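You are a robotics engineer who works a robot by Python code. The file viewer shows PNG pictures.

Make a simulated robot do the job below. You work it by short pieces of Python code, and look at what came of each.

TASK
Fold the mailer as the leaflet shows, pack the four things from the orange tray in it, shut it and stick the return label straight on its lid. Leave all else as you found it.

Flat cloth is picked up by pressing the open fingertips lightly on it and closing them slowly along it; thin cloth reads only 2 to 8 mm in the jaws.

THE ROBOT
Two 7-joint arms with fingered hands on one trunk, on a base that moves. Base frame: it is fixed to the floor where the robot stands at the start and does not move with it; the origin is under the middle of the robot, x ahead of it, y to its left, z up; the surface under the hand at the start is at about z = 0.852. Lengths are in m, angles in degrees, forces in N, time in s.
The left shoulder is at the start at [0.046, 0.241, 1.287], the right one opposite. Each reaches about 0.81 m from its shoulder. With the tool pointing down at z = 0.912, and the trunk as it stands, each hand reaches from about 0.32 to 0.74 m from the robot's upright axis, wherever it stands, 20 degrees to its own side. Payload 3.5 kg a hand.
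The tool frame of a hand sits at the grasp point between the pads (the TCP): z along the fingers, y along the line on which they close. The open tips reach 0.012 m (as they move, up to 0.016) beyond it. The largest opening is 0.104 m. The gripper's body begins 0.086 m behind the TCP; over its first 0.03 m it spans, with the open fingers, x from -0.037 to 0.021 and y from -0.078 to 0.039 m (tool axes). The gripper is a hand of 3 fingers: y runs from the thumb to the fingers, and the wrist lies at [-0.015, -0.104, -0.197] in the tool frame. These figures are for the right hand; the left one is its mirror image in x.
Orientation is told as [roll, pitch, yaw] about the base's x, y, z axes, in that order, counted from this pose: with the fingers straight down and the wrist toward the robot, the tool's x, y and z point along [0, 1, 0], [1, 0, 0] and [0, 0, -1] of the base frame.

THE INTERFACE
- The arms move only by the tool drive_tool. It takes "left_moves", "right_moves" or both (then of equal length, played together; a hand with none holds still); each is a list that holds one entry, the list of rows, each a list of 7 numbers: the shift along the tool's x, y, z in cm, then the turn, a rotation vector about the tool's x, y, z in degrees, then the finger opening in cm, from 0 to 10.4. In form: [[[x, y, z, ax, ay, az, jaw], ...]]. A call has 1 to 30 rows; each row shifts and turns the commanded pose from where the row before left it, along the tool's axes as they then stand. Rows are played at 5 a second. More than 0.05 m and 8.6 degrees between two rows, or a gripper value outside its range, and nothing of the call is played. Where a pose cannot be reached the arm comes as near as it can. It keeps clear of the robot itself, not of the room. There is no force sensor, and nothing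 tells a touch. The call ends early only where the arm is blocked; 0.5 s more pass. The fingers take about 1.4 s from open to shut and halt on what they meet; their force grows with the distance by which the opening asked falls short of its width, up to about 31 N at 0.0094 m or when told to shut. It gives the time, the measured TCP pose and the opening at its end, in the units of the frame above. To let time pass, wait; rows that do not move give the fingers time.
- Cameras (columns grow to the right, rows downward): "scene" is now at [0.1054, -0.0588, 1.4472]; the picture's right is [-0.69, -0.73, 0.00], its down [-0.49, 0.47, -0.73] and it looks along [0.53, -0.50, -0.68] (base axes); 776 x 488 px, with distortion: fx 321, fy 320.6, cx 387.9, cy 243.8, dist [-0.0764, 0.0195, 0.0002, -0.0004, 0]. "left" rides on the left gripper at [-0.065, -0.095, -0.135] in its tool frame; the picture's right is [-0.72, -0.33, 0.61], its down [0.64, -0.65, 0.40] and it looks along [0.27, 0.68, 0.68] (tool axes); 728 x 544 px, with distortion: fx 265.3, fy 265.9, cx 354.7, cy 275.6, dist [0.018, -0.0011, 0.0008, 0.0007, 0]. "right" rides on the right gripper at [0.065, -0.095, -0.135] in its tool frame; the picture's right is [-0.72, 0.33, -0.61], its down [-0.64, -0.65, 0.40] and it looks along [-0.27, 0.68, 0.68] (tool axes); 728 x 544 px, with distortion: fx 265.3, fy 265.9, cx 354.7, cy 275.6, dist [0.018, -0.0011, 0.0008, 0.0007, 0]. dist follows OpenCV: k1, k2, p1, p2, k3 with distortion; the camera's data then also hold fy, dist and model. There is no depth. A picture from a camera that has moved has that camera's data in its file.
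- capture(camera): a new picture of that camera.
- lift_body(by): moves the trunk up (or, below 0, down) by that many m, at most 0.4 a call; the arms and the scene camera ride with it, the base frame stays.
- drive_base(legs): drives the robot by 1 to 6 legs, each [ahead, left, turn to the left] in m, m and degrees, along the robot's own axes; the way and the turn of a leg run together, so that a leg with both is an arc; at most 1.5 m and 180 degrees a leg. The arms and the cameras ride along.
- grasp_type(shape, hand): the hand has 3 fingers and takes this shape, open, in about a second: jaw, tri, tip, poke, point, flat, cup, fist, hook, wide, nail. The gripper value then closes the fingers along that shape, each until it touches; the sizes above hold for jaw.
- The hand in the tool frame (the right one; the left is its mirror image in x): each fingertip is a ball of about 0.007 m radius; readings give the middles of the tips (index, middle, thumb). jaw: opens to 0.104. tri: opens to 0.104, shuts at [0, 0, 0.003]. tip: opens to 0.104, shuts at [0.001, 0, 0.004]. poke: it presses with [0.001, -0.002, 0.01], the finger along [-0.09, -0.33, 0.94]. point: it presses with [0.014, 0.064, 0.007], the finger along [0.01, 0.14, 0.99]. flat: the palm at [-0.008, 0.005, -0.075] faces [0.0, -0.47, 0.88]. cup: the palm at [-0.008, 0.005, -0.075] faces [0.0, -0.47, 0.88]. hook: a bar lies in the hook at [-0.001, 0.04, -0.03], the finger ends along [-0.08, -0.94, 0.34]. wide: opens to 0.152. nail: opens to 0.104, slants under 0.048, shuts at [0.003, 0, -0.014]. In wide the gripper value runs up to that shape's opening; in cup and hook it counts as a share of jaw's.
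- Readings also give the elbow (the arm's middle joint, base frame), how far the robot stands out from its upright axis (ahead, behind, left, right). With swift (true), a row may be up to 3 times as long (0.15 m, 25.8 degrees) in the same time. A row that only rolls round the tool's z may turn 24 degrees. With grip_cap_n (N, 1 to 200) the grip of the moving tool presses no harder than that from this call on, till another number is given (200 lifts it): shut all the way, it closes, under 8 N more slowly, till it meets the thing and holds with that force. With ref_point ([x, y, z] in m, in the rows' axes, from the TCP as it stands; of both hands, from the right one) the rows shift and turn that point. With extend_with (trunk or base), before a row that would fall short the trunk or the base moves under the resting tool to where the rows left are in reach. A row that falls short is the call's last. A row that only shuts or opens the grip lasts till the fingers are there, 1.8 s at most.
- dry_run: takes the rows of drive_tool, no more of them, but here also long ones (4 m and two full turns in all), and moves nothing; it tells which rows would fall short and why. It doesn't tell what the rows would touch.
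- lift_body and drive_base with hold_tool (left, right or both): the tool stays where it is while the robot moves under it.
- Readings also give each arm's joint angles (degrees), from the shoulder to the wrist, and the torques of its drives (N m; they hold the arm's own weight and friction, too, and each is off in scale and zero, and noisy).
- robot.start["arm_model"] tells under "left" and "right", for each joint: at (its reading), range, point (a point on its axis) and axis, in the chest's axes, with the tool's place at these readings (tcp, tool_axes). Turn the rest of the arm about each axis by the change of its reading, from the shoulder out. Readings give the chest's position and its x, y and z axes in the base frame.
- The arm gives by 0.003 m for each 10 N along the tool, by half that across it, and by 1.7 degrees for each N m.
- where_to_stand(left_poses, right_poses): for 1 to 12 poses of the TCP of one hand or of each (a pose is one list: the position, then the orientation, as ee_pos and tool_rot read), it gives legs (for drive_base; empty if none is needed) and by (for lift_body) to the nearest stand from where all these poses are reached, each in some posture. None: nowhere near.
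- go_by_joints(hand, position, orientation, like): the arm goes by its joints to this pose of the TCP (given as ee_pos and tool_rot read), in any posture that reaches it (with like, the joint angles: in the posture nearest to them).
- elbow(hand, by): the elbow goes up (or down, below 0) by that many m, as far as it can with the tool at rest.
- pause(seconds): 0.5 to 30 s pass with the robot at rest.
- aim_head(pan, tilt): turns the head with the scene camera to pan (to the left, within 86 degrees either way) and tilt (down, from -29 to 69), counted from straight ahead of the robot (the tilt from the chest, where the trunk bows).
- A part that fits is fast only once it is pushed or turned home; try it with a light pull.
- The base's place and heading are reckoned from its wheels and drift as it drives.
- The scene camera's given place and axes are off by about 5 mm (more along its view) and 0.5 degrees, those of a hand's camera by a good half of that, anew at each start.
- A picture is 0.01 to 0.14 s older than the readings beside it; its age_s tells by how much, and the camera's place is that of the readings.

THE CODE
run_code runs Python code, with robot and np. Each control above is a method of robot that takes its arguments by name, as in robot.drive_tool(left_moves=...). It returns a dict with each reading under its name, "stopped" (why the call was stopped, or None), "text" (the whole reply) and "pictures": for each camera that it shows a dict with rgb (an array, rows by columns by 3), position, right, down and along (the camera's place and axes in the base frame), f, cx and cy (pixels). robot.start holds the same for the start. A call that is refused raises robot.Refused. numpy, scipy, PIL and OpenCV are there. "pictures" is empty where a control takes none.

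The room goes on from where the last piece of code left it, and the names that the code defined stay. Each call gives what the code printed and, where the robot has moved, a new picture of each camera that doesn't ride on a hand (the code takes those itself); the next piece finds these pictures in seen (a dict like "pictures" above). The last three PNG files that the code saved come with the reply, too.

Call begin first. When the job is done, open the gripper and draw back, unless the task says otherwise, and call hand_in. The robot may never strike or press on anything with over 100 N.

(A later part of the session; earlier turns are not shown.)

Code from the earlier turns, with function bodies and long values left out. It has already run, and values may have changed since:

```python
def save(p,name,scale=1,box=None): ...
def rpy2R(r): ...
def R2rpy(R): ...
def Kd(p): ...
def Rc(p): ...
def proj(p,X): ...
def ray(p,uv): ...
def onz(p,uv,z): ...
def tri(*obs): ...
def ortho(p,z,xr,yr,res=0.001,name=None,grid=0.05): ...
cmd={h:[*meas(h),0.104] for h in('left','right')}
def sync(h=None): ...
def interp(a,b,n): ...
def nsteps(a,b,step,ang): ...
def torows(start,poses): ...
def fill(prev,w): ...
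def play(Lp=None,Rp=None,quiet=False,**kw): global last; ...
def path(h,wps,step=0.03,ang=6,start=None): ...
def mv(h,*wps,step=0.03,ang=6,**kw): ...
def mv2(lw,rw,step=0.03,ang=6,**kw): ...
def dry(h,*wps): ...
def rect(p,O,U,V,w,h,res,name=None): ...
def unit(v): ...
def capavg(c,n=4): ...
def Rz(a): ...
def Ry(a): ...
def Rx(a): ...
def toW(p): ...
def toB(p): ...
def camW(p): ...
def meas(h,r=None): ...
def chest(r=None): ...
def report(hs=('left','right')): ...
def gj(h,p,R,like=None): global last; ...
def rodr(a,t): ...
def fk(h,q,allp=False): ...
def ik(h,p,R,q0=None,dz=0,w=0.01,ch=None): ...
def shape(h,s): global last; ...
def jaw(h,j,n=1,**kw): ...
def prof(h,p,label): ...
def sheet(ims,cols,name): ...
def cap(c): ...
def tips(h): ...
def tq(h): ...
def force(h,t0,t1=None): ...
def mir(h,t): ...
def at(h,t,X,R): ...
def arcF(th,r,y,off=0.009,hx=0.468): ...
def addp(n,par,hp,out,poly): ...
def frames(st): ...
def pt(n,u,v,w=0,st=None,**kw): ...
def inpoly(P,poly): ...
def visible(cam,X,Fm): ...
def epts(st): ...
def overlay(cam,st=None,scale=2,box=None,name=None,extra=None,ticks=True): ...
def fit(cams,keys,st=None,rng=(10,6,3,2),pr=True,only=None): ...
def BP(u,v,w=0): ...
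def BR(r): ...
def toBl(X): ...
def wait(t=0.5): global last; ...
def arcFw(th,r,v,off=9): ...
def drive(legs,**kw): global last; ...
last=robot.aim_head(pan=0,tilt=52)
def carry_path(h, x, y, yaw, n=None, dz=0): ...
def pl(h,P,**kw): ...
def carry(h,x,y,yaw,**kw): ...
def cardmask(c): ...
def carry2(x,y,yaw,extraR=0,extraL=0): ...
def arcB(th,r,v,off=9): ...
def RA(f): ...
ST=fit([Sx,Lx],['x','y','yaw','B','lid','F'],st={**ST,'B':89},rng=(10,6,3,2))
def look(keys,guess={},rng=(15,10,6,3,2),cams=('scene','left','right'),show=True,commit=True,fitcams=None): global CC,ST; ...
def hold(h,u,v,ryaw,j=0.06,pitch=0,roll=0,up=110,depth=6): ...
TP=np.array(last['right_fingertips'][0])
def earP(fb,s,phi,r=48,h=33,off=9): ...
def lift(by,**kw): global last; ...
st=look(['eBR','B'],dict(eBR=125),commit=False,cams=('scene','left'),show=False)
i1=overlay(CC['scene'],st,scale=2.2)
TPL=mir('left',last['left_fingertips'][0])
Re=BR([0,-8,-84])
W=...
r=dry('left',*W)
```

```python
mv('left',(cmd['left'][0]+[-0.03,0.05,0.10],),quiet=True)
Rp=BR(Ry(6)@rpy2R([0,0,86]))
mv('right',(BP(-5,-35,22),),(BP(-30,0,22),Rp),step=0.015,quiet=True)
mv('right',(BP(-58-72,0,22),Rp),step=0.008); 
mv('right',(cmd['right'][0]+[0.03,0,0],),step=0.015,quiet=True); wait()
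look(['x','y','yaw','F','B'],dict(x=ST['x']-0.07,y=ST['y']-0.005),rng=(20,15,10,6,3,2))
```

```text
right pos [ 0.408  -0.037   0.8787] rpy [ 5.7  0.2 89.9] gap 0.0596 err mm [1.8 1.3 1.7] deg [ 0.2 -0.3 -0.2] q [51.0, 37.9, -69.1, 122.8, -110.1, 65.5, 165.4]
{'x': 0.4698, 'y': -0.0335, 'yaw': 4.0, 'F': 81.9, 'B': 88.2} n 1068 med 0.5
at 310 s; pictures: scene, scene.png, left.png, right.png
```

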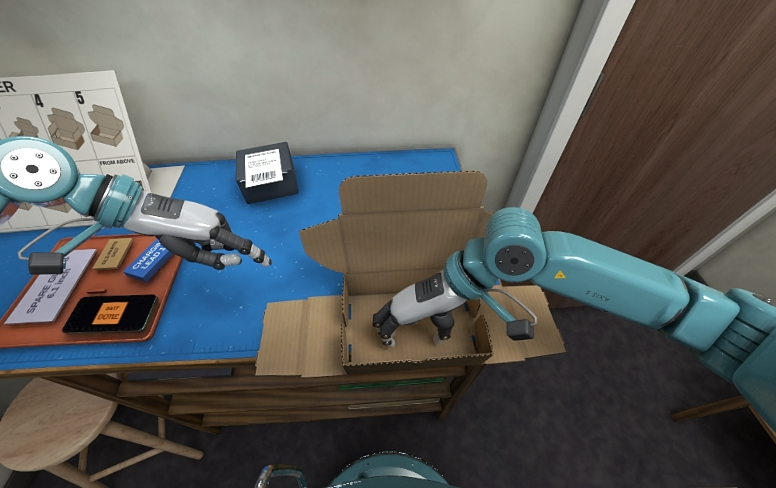

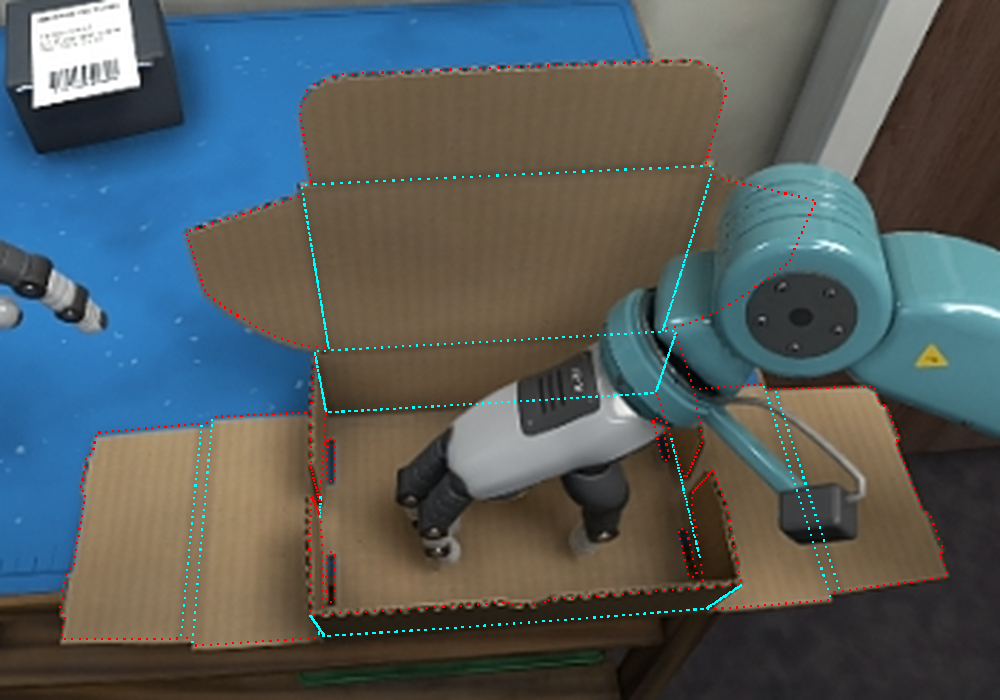

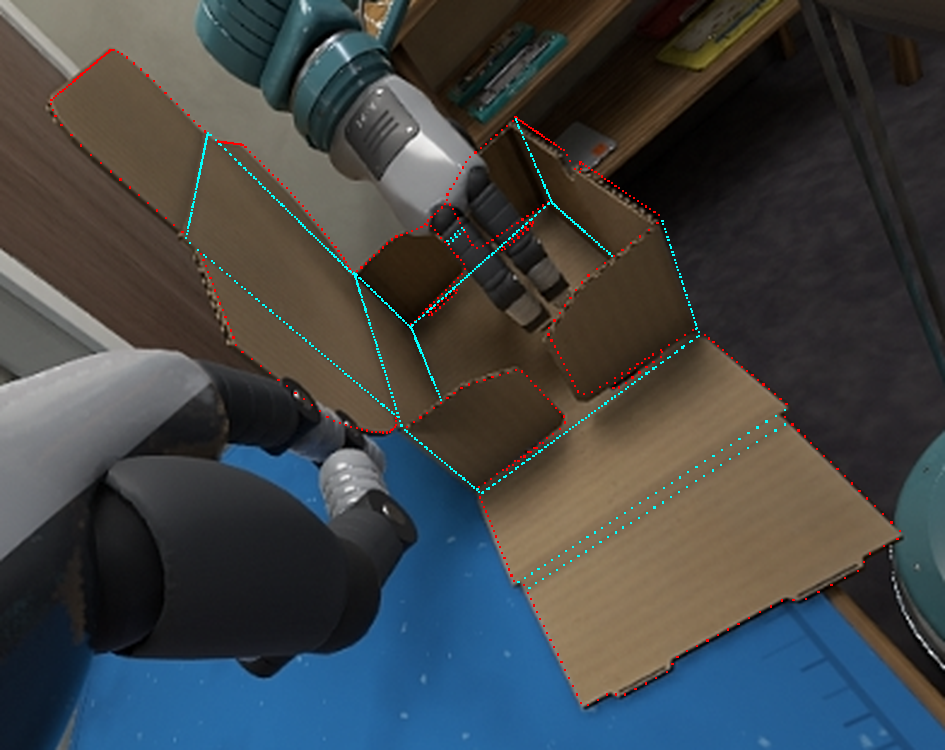

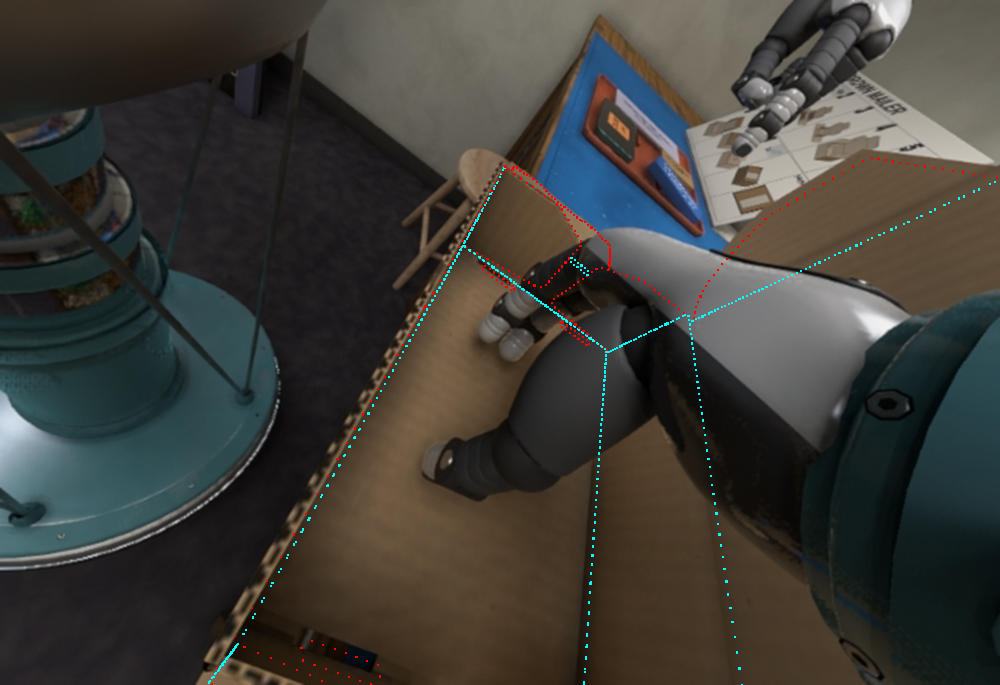

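```python
hold('right',8,-25,85,j=0.055,up=25)
ortho(CC['scene'],0.853,(0.33,0.70),(-0.32,0.75),0.0008,'o.png')
shape('left','flat'); wait(); TML=mir('left',last['left_fingertips'][1]); print(TML)
```

```text
hold [-2.2 -3.7 15.5] [[6.0, 10.0, 11.0], [24.0, 9.0, 10.0], [7.0, -60.0, 10.0]]
left flat [[-0.0117, 0.0929, -0.0209], [0.0105, 0.0985, -0.0112], [-0.0408, 0.0562, -0.0466]] 0.0964
[-0.0099  0.1048 -0.0199]
at 315 s; pictures: scene, o.png
```

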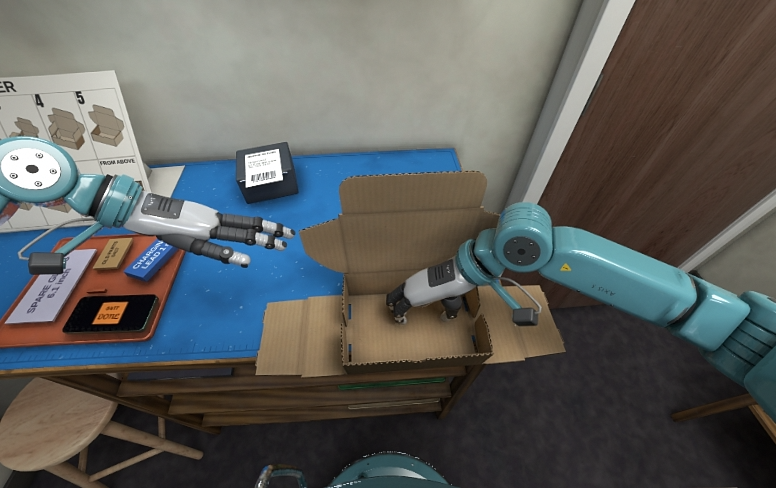

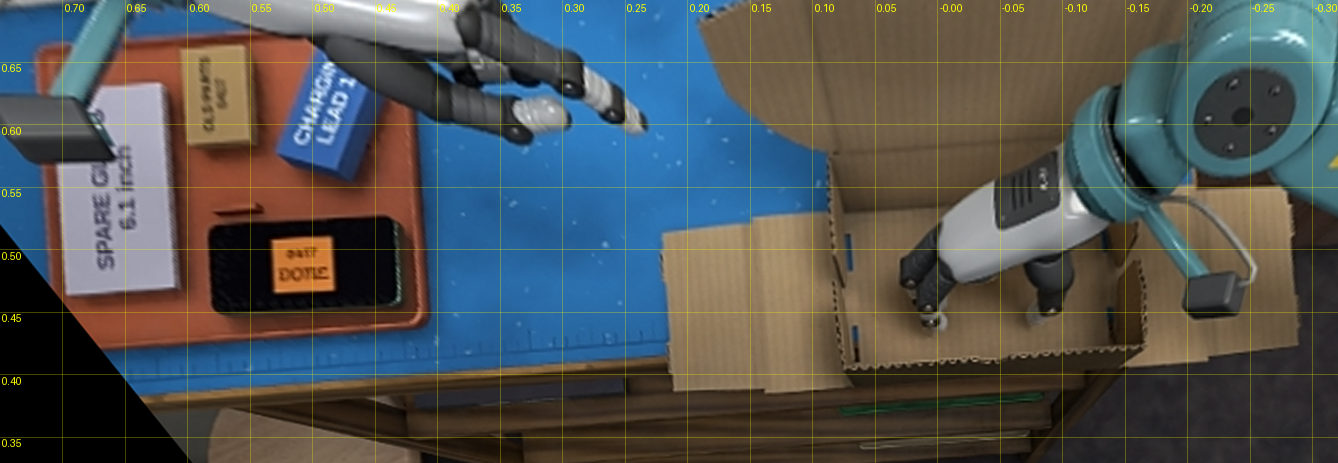

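```python
def arcS(s,th,r,u,off=9):
    t=np.radians(th); return BP(u,s*(108.3+r*np.cos(t)+off*np.sin(t)),r*np.sin(t)-off*np.cos(t))
def RL(f): return BR([0,-35+10*f,-55-17*f])
W=[at('left',TML,[0.36,0.24,0.96],RL(0)),at('left',TML,[0.36,0.24,0.835],RL(0)),at('left',TML,[0.394,0.188,0.835],RL(0))]
W2=[at('left',TML,arcS(1,t,r,u),RL(f)) for t,r,u,f in[(0,115,-60,0),(10,115,-59,0),(20,110,-55,0.1),(30,100,-35,.4),(45,85,-15,.8),(60,68,0,1),(75,57,8,1),(89,53,10,1)]]
r=dry('left',*W,*W2); assert 'every row' in r['text']
mv('left',*W[:2]); mv('left',W[2],step=0.012); print(tips('left'))
mv('left',*W2[:3],step=0.01); wait()
look(['oL','sL'],dict(oL=15,sL=5),cams=('scene',))
```

```text
every row is in reach
left fingertips at the last pose, as now bent (base frame): [[0.179, -0.484, 0.909], [0.201, -0.497, 0.908], [0.156, -0.435, 0.912]]
left pos [0.3067 0.2888 0.7586] rpy [  0.1 -35.3 -50.8] gap 0.0964 err mm [ 1.2 -2.8  0. ] deg [-0.2 -0.3  0.3] q [-37.1, 13.8, 28.7, 99.9, 109.6, -72.5, -109.6]
left pos [0.3382 0.2371 0.7594] rpy [ -0.1 -35.  -50.9] gap 0.0964 err mm [-1.3 -2.6  0.8] deg [-0.1  0.1  0.1] q [-34.9, 11.5, 21.5, 106.1, 102.8, -64.8, -103.8]
[[0.3689 0.18   0.8351]
 [0.3928 0.1856 0.8358]
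 [0.3194 0.1971 0.8304]]
left pos [0.3433 0.2308 0.8098] rpy [ -0.4 -33.7 -52.4] gap 0.0964 err mm [-3.1 -0.4  0.7] deg [0.  0.4 0.1] q [-38.2, 14.3, 22.5, 118.4, 99.8, -63.1, -92.3]
{'oL': 15.1, 'sL': 16.8} n 543 med 0.5
at 324 s; pictures: scene, scene.png
```

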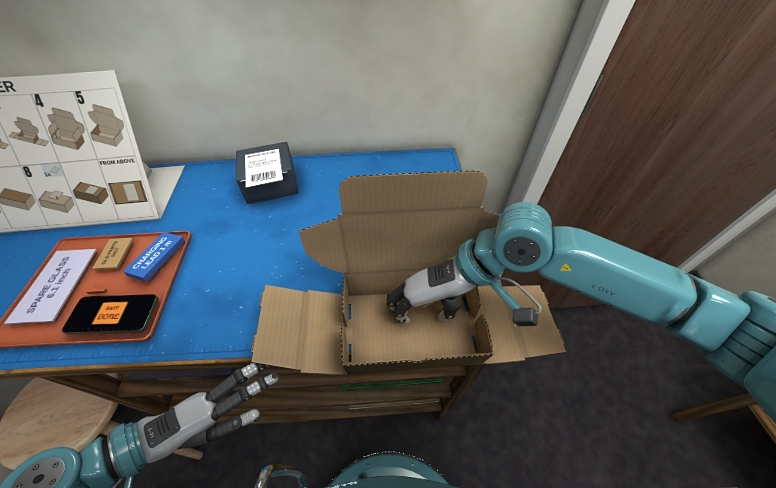

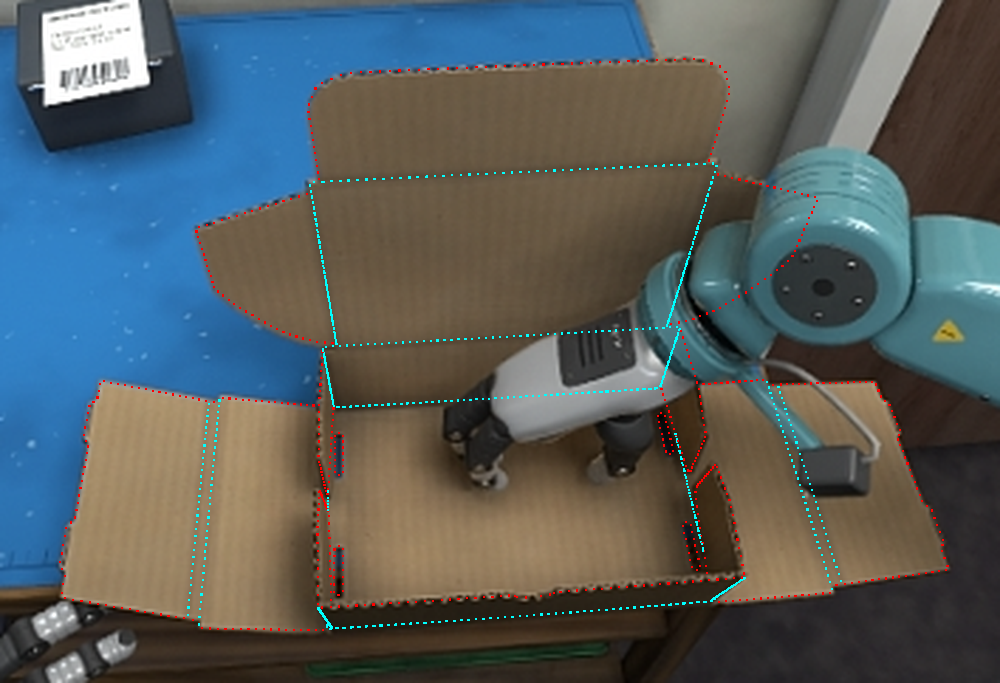

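```python
mv('left',*W2[3:],step=0.01); wait(); print(toBl(tips('left')))
st=look(['x','y','yaw','oL','sL'],dict(oL=88,sL=2),commit=False,show=False); i1=overlay(CC['scene'],st,scale=2.2);overlay(CC['right'],st,scale=None,name='r.png')
mv('left',at('left',TML,arcS(1,70,55,10),RL(1)),at('left',TML,BP(0,200,48),RL(1)),step=0.012); wait(1)
look(['x','y','yaw','oL','sL'],dict(oL=55,sL=2),show=False);sheet([i1,overlay(CC['scene'],scale=2.2)],2,'scene.png')
```

```text
left pos [0.427  0.159  0.8517] rpy [  0.3 -26.6 -68.5] gap 0.0964 err mm [-3.1 -2.7  6.2] deg [-1.4 -0.8 -0.3] q [-13.0, 27.1, 2.7, 122.4, 81.5, -65.7, -63.9]
[[-18.7985 120.7198  63.0279]
 [  7.3335 114.3715  69.8271]
 [-58.8262 154.9327  64.4715]]
{'x': 0.4692, 'y': -0.0337, 'yaw': 4.4, 'oL': 81.6, 'sL': 19.7} n 1010 med 0.5
left pos [0.4142 0.2436 0.8404] rpy [ -0.2 -25.1 -67.7] gap 0.0964 err mm [-0.2  1.  -0.3] deg [-0.2  0.1  0.3] q [-18.7, 32.8, 14.2, 116.0, 93.9, -70.2, -74.0]
{'x': 0.4688, 'y': -0.0338, 'yaw': 4.3, 'oL': 48.1, 'sL': 3.8} n 1064 med 0.49
at 331 s; pictures: scene, r.png, scene.png
```

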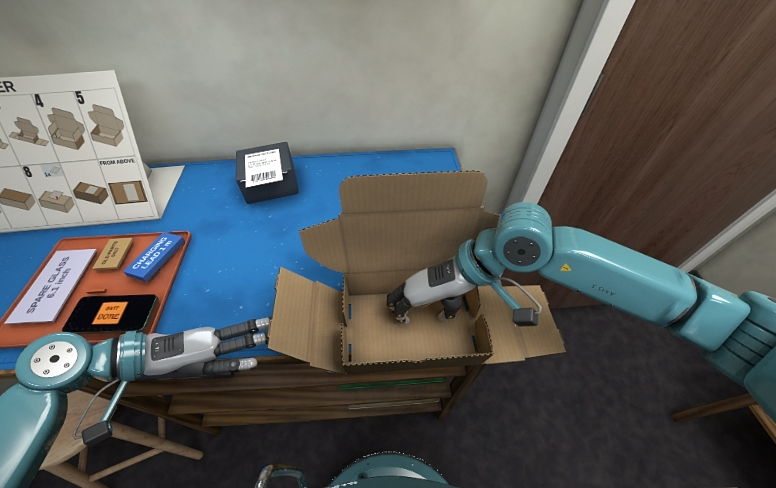

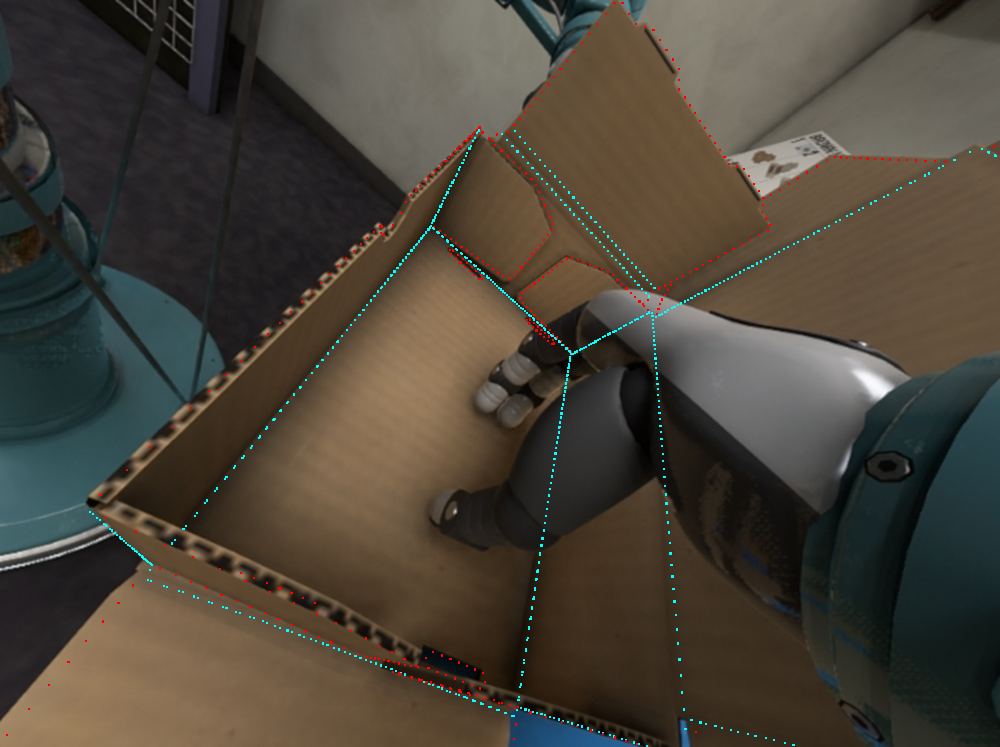

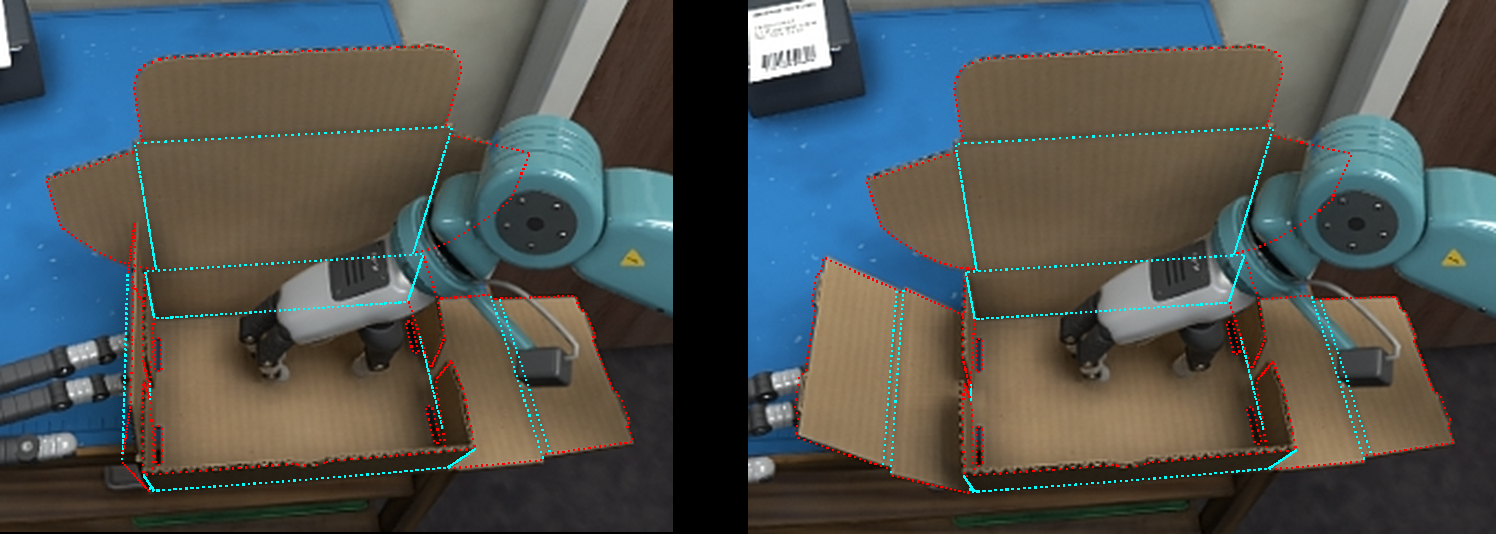

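```python
mv('left',at('left',TML,arcS(1,38,48,10),RL(1)),*[at('left',TML,arcS(1,t,48,10),RL(1)) for t in (50,62,75,85,92)],step=0.01); wait(1); print(toBl(tips('left')))
st=look(['x','y','yaw','oL','sL'],dict(oL=88,sL=2),commit=False,show=False); i1=overlay(CC['scene'],st,scale=2.2);overlay(CC['right'],st,scale=None,name='r.png')
mv('left',at('left',TML,arcS(1,70,50,10),RL(1)),at('left',TML,BP(0,195,42),RL(1)),step=0.012); wait(1)
look(['x','y','yaw','oL','sL'],dict(oL=55,sL=2),show=False);sheet([i1,overlay(CC['scene'],scale=2.2)],2,'scene.png')
```

```text
left pos [0.4268 0.1605 0.8413] rpy [ -0.1 -25.3 -67.6] gap 0.0964 err mm [-1.2  1.9  0.3] deg [-0.3 -0.   0. ] q [-13.1, 26.5, 2.0, 121.7, 79.4, -65.5, -63.4]
[[-14.6126 120.2842  48.3255]
 [ 11.0198 115.8543  44.6973]
 [-54.8204 154.1805  51.3571]]
{'x': 0.4686, 'y': -0.0341, 'yaw': 4.2, 'oL': 84.1, 'sL': 15.0} n 994 med 0.5
left pos [0.4115 0.2375 0.8335] rpy [ -0.2 -25.1 -67.8] gap 0.0964 err mm [-0.6  0.5 -1.2] deg [-0.2  0.1 -0.2] q [-19.2, 32.0, 13.5, 115.8, 93.2, -69.5, -74.8]
{'x': 0.4687, 'y': -0.0341, 'yaw': 4.1, 'oL': 61.9, 'sL': 0.7} n 1005 med 0.49
at 339 s; pictures: scene, r.png, scene.png
```

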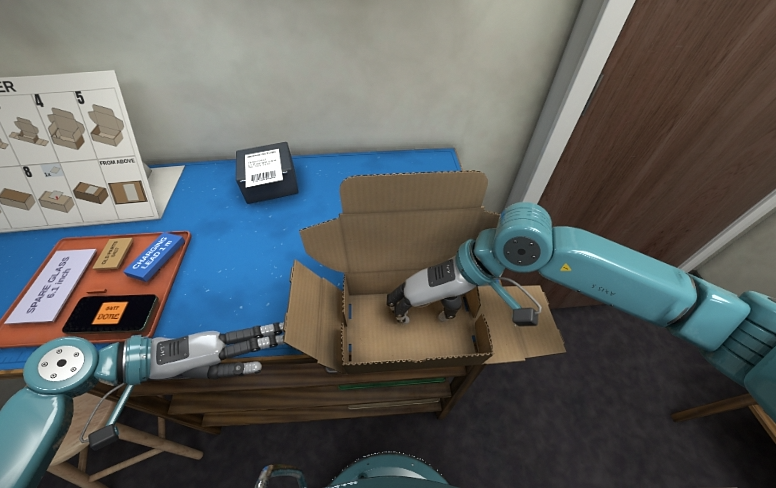

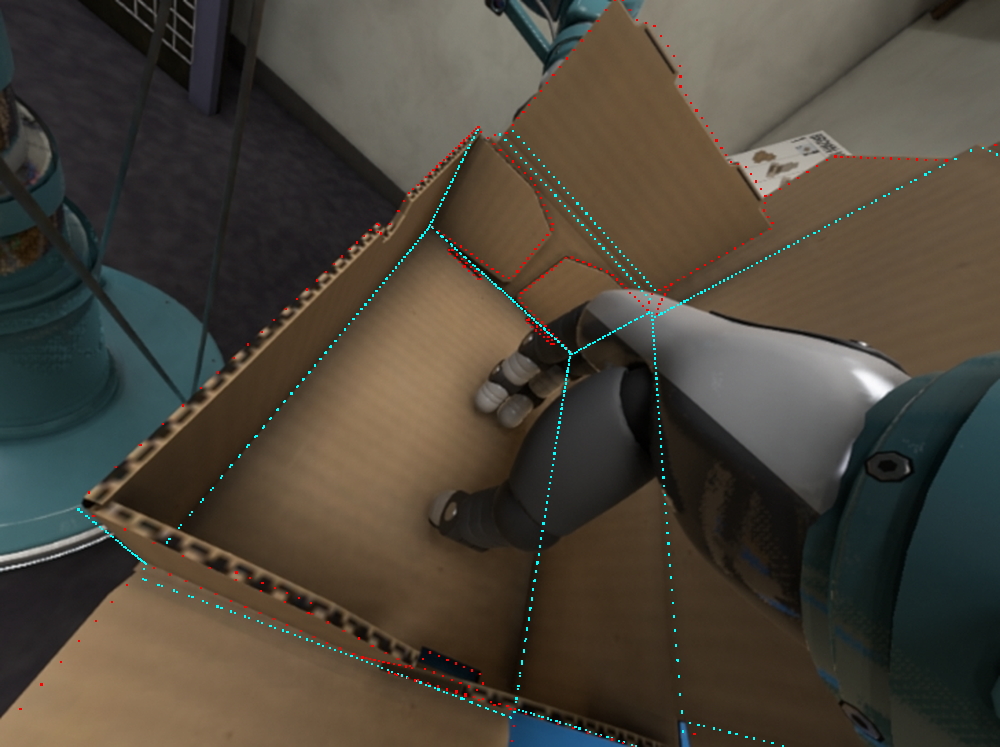

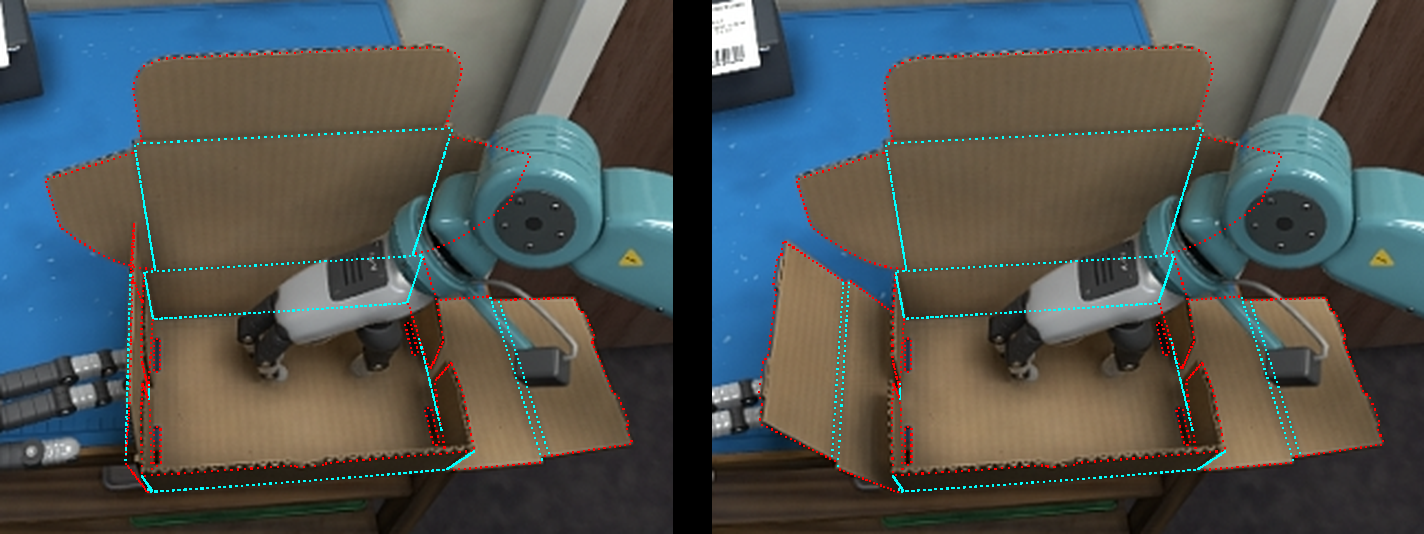

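```python
mv2([at('left',TML,BP(-30,260,110),RL(1)),([0.45,0.30,1.05],[0,-10,-45])],[(BP(8,-25,120),),([0.46,-0.33,1.08],[0,0,55])])
shape('left','jaw')
print(ik('left',*cmd['left'][:2]),ik('right',*cmd['right'][:2]))
```

```text
left pos [0.452  0.3001 1.0493] rpy [ -0.3  -9.9 -45. ] gap 0.0964 err mm [ 2.   0.1 -0.7] deg [-0.1  0.3 -0.1] q [-16.2, 64.8, 39.3, 137.9, 93.4, -70.3, -11.2]
right pos [ 0.4596 -0.3298  1.0816] rpy [ 0.1 -0.4 55. ] gap 0.0532 err mm [-0.4  0.2  1.6] deg [ 0.4 -0.1  0. ] q [56.0, 98.6, -39.9, 125.9, -62.8, 60.8, 151.6]
left jaw [[-0.006, 0.0596, 0.0018], [0.0104, 0.0603, 0.0039], [-0.0094, -0.053, 0.0035]] 0.0978
(array([ 76., 105., -71., 139., 106., -40., -17.]), np.float64(0.0), np.float64(0.0), array([0.12, 0.54, 1.24])) (array([ 73.,  97., -55., 126., 115., -64., -27.]), np.float64(0.0), np.float64(0.0), array([ 0.16, -0.54,  1.24]))
at 343 s; pictures: scene
```

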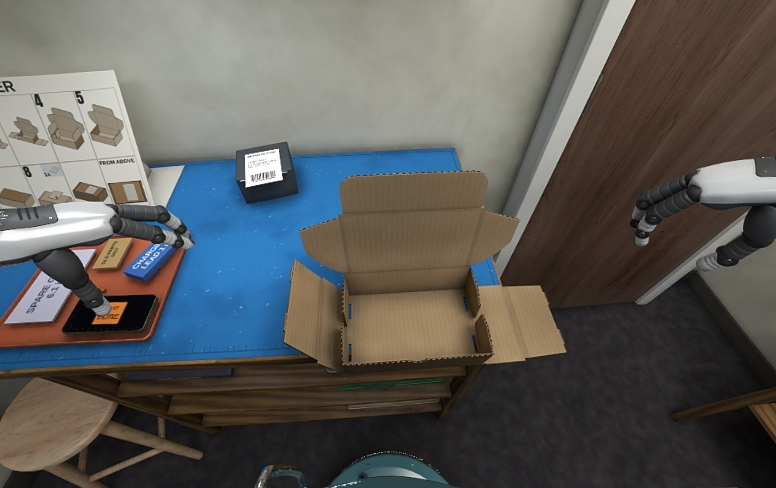

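```python
Rp=BR(Ry(-8)@rpy2R([0,0,-97]))
W=[(BP(-108,30,125),Rp,0.06),(BP(-108,0,48),Rp),(BP(-84+68,0,48),Rp)]
r=dry('left',*W); assert 'every row' in r['text']
mv('left',W[0]);mv('left',W[1],step=0.02); print(toBl(tips('left')))
mv('left',W[2],step=0.008)
mv('left',(cmd['left'][0]+[-0.025,0,0],),(cmd['left'][0]+[-0.025,0.03,0.08],),step=0.015,quiet=True); wait()
look(['x','y','yaw','F','B','oL'],dict(x=ST['x']+0.065,y=ST['y']+0.005,F=90),rng=(20,15,10,6,3,2))
```

```text
left hand would fall short: row 1, 2, 3, 4 (row 1: joint 4 at its end (1 is at the shoulder); short by 0.114 m and 16.0 degrees; another posture of the arm reaches the last pose; with extend_with the robot looks for a place from which the rows are in reach)
left fingertips at the last pose, as now bent (base frame): [[0.089, -0.639, 0.898], [0.103, -0.648, 0.899], [0.153, -0.54, 0.901]]
Traceback (most recent call last):
  File "code50", line 4, in <module>
    r=dry('left',*W); assert 'every row' in r['text']
                             ^^^^^^^^^^^^^^^^^^^^^^^^
AssertionError
at 343 s; pictures: scene
```

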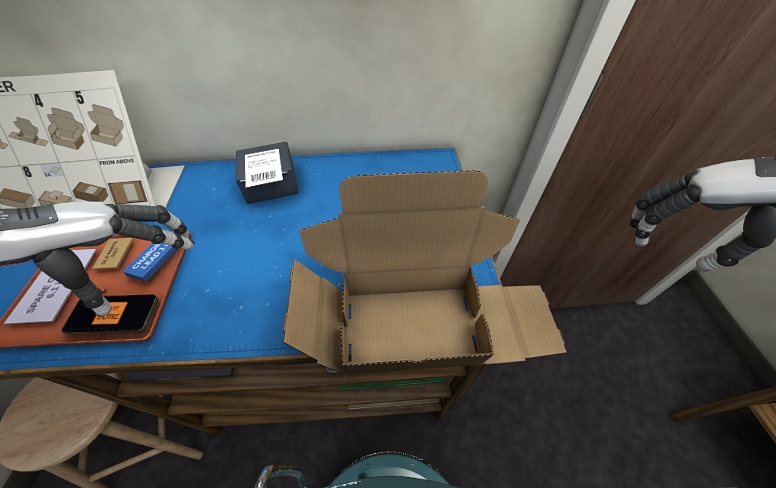

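```python
lift(0.08)
r=dry('left',*W); assert 'every row' in r['text']
mv('left',W[0]);mv('left',W[1],step=0.02); print(toBl(tips('left')))
mv('left',W[2],step=0.008)
mv('left',(cmd['left'][0]+[-0.025,0,0],),(cmd['left'][0]+[-0.025,0.03,0.08],),step=0.015,quiet=True); wait()
look(['x','y','yaw','F','B','oL'],dict(x=ST['x']+0.065,y=ST['y']+0.005,F=90),rng=(20,15,10,6,3,2))
```

```text
None [0.1243 0.0006 1.2993] [ 0.9979  0.0014 -0.0651] [-0.393, 0.361]
left hand would fall short: row 1, 2 (row 1: joint 4 at its end (1 is at the shoulder); short by 0.079 m and 11.0 degrees; another posture of the arm reaches the last pose; with extend_with the robot looks for a place from which the rows are in reach)
left fingertips at the last pose, as now bent (base frame): [[0.092, -0.639, 0.898], [0.106, -0.648, 0.899], [0.159, -0.542, 0.902]]
Traceback (most recent call last):
  File "code51", line 3, in <module>
    r=dry('left',*W); assert 'every row' in r['text']
                             ^^^^^^^^^^^^^^^^^^^^^^^^
AssertionError
at 345 s; pictures: scene
```

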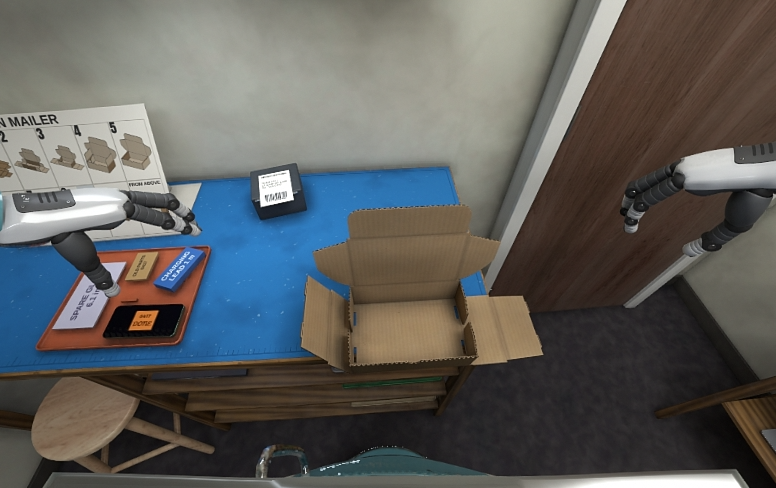

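```python
W0=[([0.50,0.22,1.03],[0,0,-65],0.06),([0.45,0.03,1.02],Rp)]
W=[(BP(-108,10,100),Rp,0.06),(BP(-108,0,48),Rp),(BP(-84+68,0,48),Rp)]
r=dry('left',*W0,*W); assert 'every row' in r['text']
mv('left',*W0,W[0]);mv('left',W[1],step=0.02); print(toBl(tips('left')))
mv('left',W[2],step=0.008)
mv('left',(cmd['left'][0]+[-0.025,0,0],),(cmd['left'][0]+[-0.025,0.0,0.06],),step=0.015,quiet=True); wait()
look(['x','y','yaw','F','B','oL'],dict(x=ST['x']+0.065,y=ST['y']+0.005,F=90),rng=(20,15,10,6,3,2))
```

```text
every row is in reach
left fingertips at the last pose, as now bent (base frame): [[0.092, -0.639, 0.898], [0.106, -0.648, 0.899], [0.159, -0.542, 0.902]]
left pos [ 0.3619 -0.0316  0.9558] rpy [  8.    1.3 -92.6] gap 0.0607 err mm [1.7 0.3 0.8] deg [ 0.3 -0.1  0.2] q [31.7, 20.0, -63.8, 128.2, 39.6, -81.1, -14.9]
left pos [ 0.3634 -0.0412  0.902 ] rpy [  8.    1.2 -92.6] gap 0.0607 err mm [ 2.5  0.6 -1. ] deg [ 0.2 -0.1  0.2] q [28.1, 19.8, -67.1, 119.9, 35.6, -72.4, -19.3]
[[-114.3444  -35.3479   40.9397]
 [ -98.8119  -37.7387   44.1456]
 [-100.2428   38.5449   44.9887]]
left pos [ 0.4537 -0.0359  0.9019] rpy [  8.    1.2 -92.6] gap 0.0613 err mm [ 1.  -0.6 -1.1] deg [ 0.2 -0.1  0.2] q [37.0, 18.1, -61.8, 104.8, 48.7, -68.2, -30.2]
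{'x': 0.5372, 'y': -0.027, 'yaw': 5.4, 'F': 92.2, 'B': 87.6, 'oL': 61.8} n 912 med 0.47
at 354 s; pictures: scene, scene.png, left.png, right.png
```

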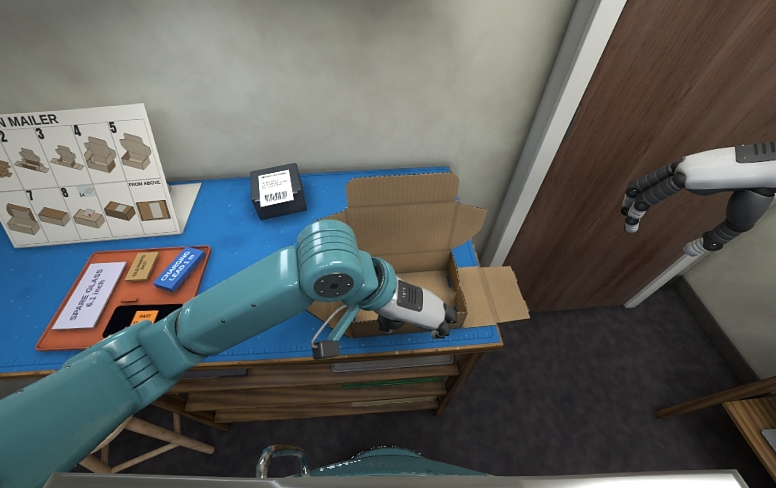

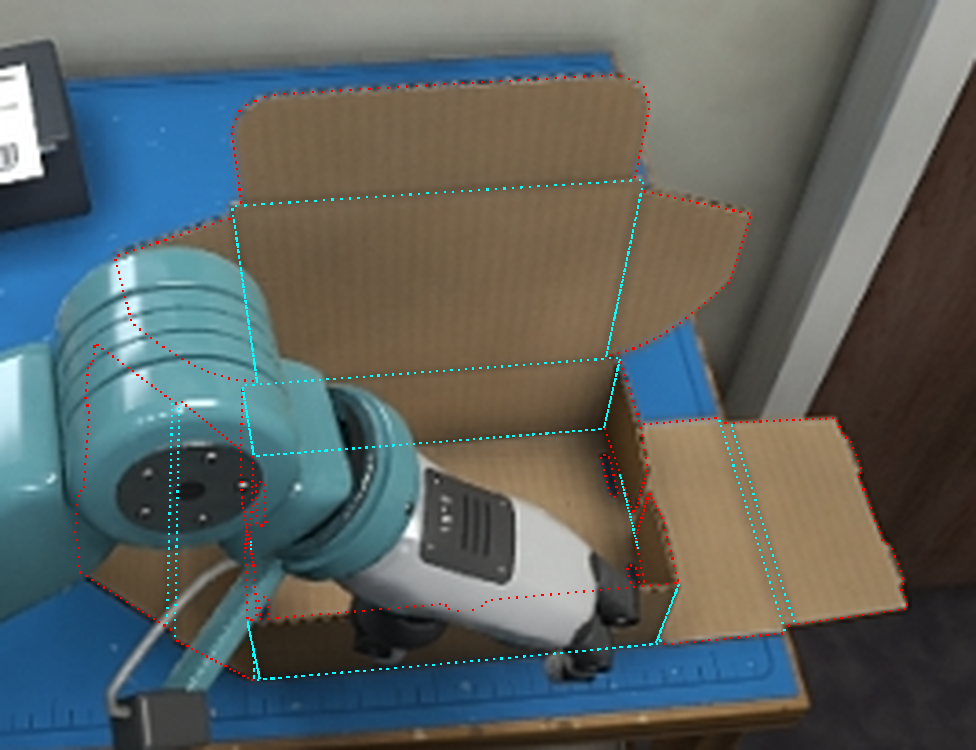

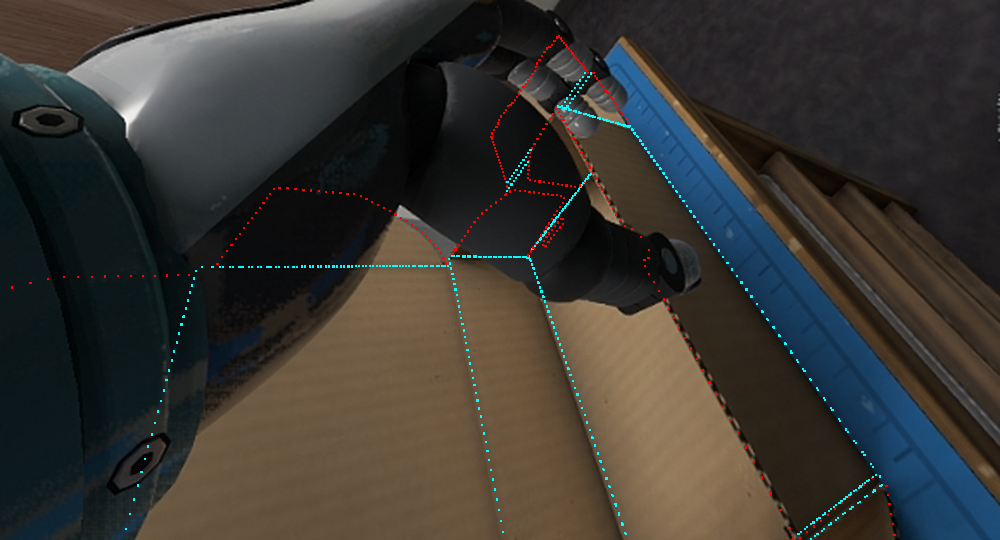

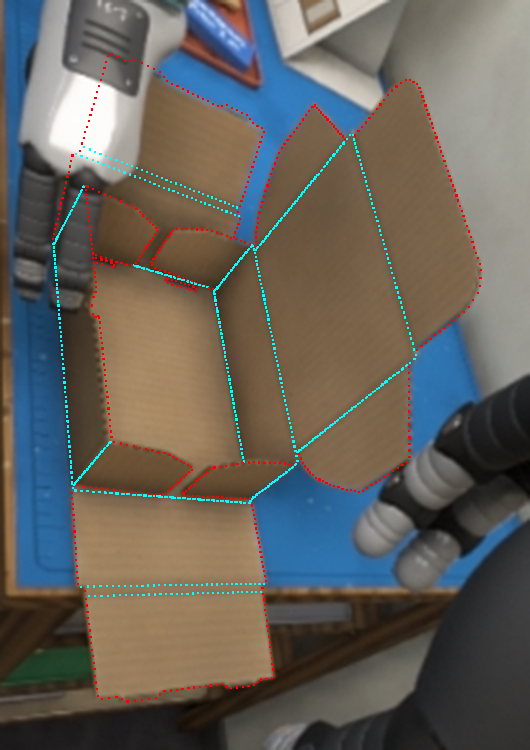

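```python
hold('left',-5,42,-80,j=0.045,up=115)
mv('right',([0.46,-0.36,1.05],[0,-20,50]),quiet=True)
shape('right','flat'); wait(); TM=np.array(last['right_fingertips'][1]); print(TM)
def RR(f): return BR([0,-34+9*f,55+10*f])
W=[at('right',TM,BP(-20,-300,90),RR(0)),at('right',TM,BP(-15,-290,-22),RR(0)),at('right',TM,BP(0,-222,-22),RR(0))]
W2=[at('right',TM,arcS(-1,t,r,u),RR(f)) for t,r,u,f in[(0,113,0,0),(15,112,0,.2),(30,111,0,.4),(45,110,0,.6),(60,109,0,.8),(75,108,0,1),(88,107,0,1)]]
r=dry('right',*W,*W2); assert 'every row' in r['text']
mv('right',*W[:2]); mv('right',W[2],step=0.015); mv('right',*W2,step=0.012); wait(); print(toBl(tips('right')))
mv('right',at('right',TM,arcS(-1,70,107,0),RR(1)),at('right',TM,BP(0,-260,85),RR(1)),at('right',TM,BP(0,-250,42),RR(1)),step=0.015); wait()
look(['x','y','yaw','oR','sR'],dict(oR=45,sR=2),rng=(20,15,10,6,3,2))
```

```text
hold [-1.1  2.4 13.6] [[-4.0, 11.0, 8.0], [13.0, 14.0, 8.0], [-8.0, 71.0, 9.0]]
right flat [[0.0113, 0.0939, -0.0216], [-0.0111, 0.0991, -0.0135], [0.0466, 0.0529, -0.0447]] 0.0957
[-0.011   0.1063 -0.0187]
right hand would fall short: row 2, 3 (row 2: the arm is stretched; short by 0.029 m and 0.0 degrees; another posture of the arm reaches the last pose; with extend_with the robot looks for a place from which the rows are in reach)
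right fingertips at the last pose, as now bent (base frame): [[0.13, -0.728, 0.963], [0.153, -0.738, 0.962], [0.078, -0.736, 0.967]]
Traceback (most recent call last):
  File "code53", line 8, in <module>
    r=dry('right',*W,*W2); assert 'every row' in r['text']
                                  ^^^^^^^^^^^^^^^^^^^^^^^^
AssertionError
at 362 s; pictures: scene
```

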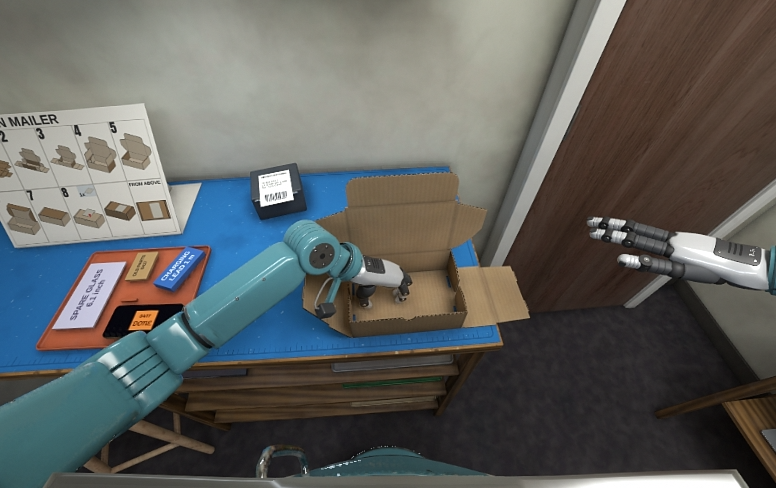

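```python
def RR(f): return BR([0,-34+9*f,35+28*f])
W=[at('right',TM,BP(-45,-300,90),RR(0)),at('right',TM,BP(-45,-292,-22),RR(0)),at('right',TM,BP(-20,-224,-22),RR(0))]
W2=[at('right',TM,arcS(-1,t,r,u),RR(f)) for t,r,u,f in[(0,115,-20,0),(15,113,-18,.3),(30,111,-15,.6),(45,110,-10,.9),(60,109,-5,1),(75,108,0,1),(88,107,0,1)]]
r=dry('right',*W,*W2); assert 'every row' in r['text']
mv('right',*W[:2]); mv('right',W[2],step=0.015); mv('right',*W2,step=0.012); wait(); print(toBl(tips('right')))
mv('right',at('right',TM,arcS(-1,70,107,0),RR(1)),at('right',TM,BP(-10,-255,85),RR(.8)),at('right',TM,BP(-10,-245,42),RR(.8)),step=0.015); wait()
look(['x','y','yaw','oR','sR'],dict(oR=45,sR=2),rng=(20,15,10,6,3,2))
```

```text
every row is in reach
right fingertips at the last pose, as now bent (base frame): [[0.13, -0.727, 0.963], [0.153, -0.737, 0.962], [0.078, -0.733, 0.967]]
right pos [ 0.4534 -0.3659  0.7589] rpy [ -0.2 -34.   40.5] gap 0.0 err mm [-0.2 -2.   0.8] deg [-0.1 -0.1 -0. ] q [36.3, 56.2, -111.7, 58.0, 57.2, 60.5, 10.5]
right pos [ 0.472  -0.2953  0.7593] rpy [ -0.3 -33.9  40.6] gap 0.0 err mm [-0.1 -1.5  1.2] deg [-0.3 -0.1  0. ] q [38.6, 54.2, -110.0, 68.9, 63.3, 50.6, 0.0]
right pos [ 0.5058 -0.2274  0.9004] rpy [  0.1 -24.8  68.3] gap 0.0 err mm [-0.1 -1.8  0.7] deg [-0.2  0.2 -0.1] q [79.8, 62.6, -125.9, 94.6, 16.6, 28.6, 41.7]
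[[ -25.5292 -122.8426  110.2129]
 [  -0.0572 -123.7489  108.5467]
 [ -70.9994 -150.7628  111.7947]]
right pos [ 0.5    -0.346   0.8337] rpy [  0.2 -26.5  62.5] gap 0.0962 err mm [-1.  -2.3  1.3] deg [-0.2  0.3 -0.2] q [62.3, 61.2, -120.5, 66.1, 23.2, 52.0, 34.5]
{'x': 0.5365, 'y': -0.0278, 'yaw': 5.5, 'oR': 57.2, 'sR': -10.0} n 981 med 0.5
at 375 s; pictures: scene, scene.png, left.png, right.png
```

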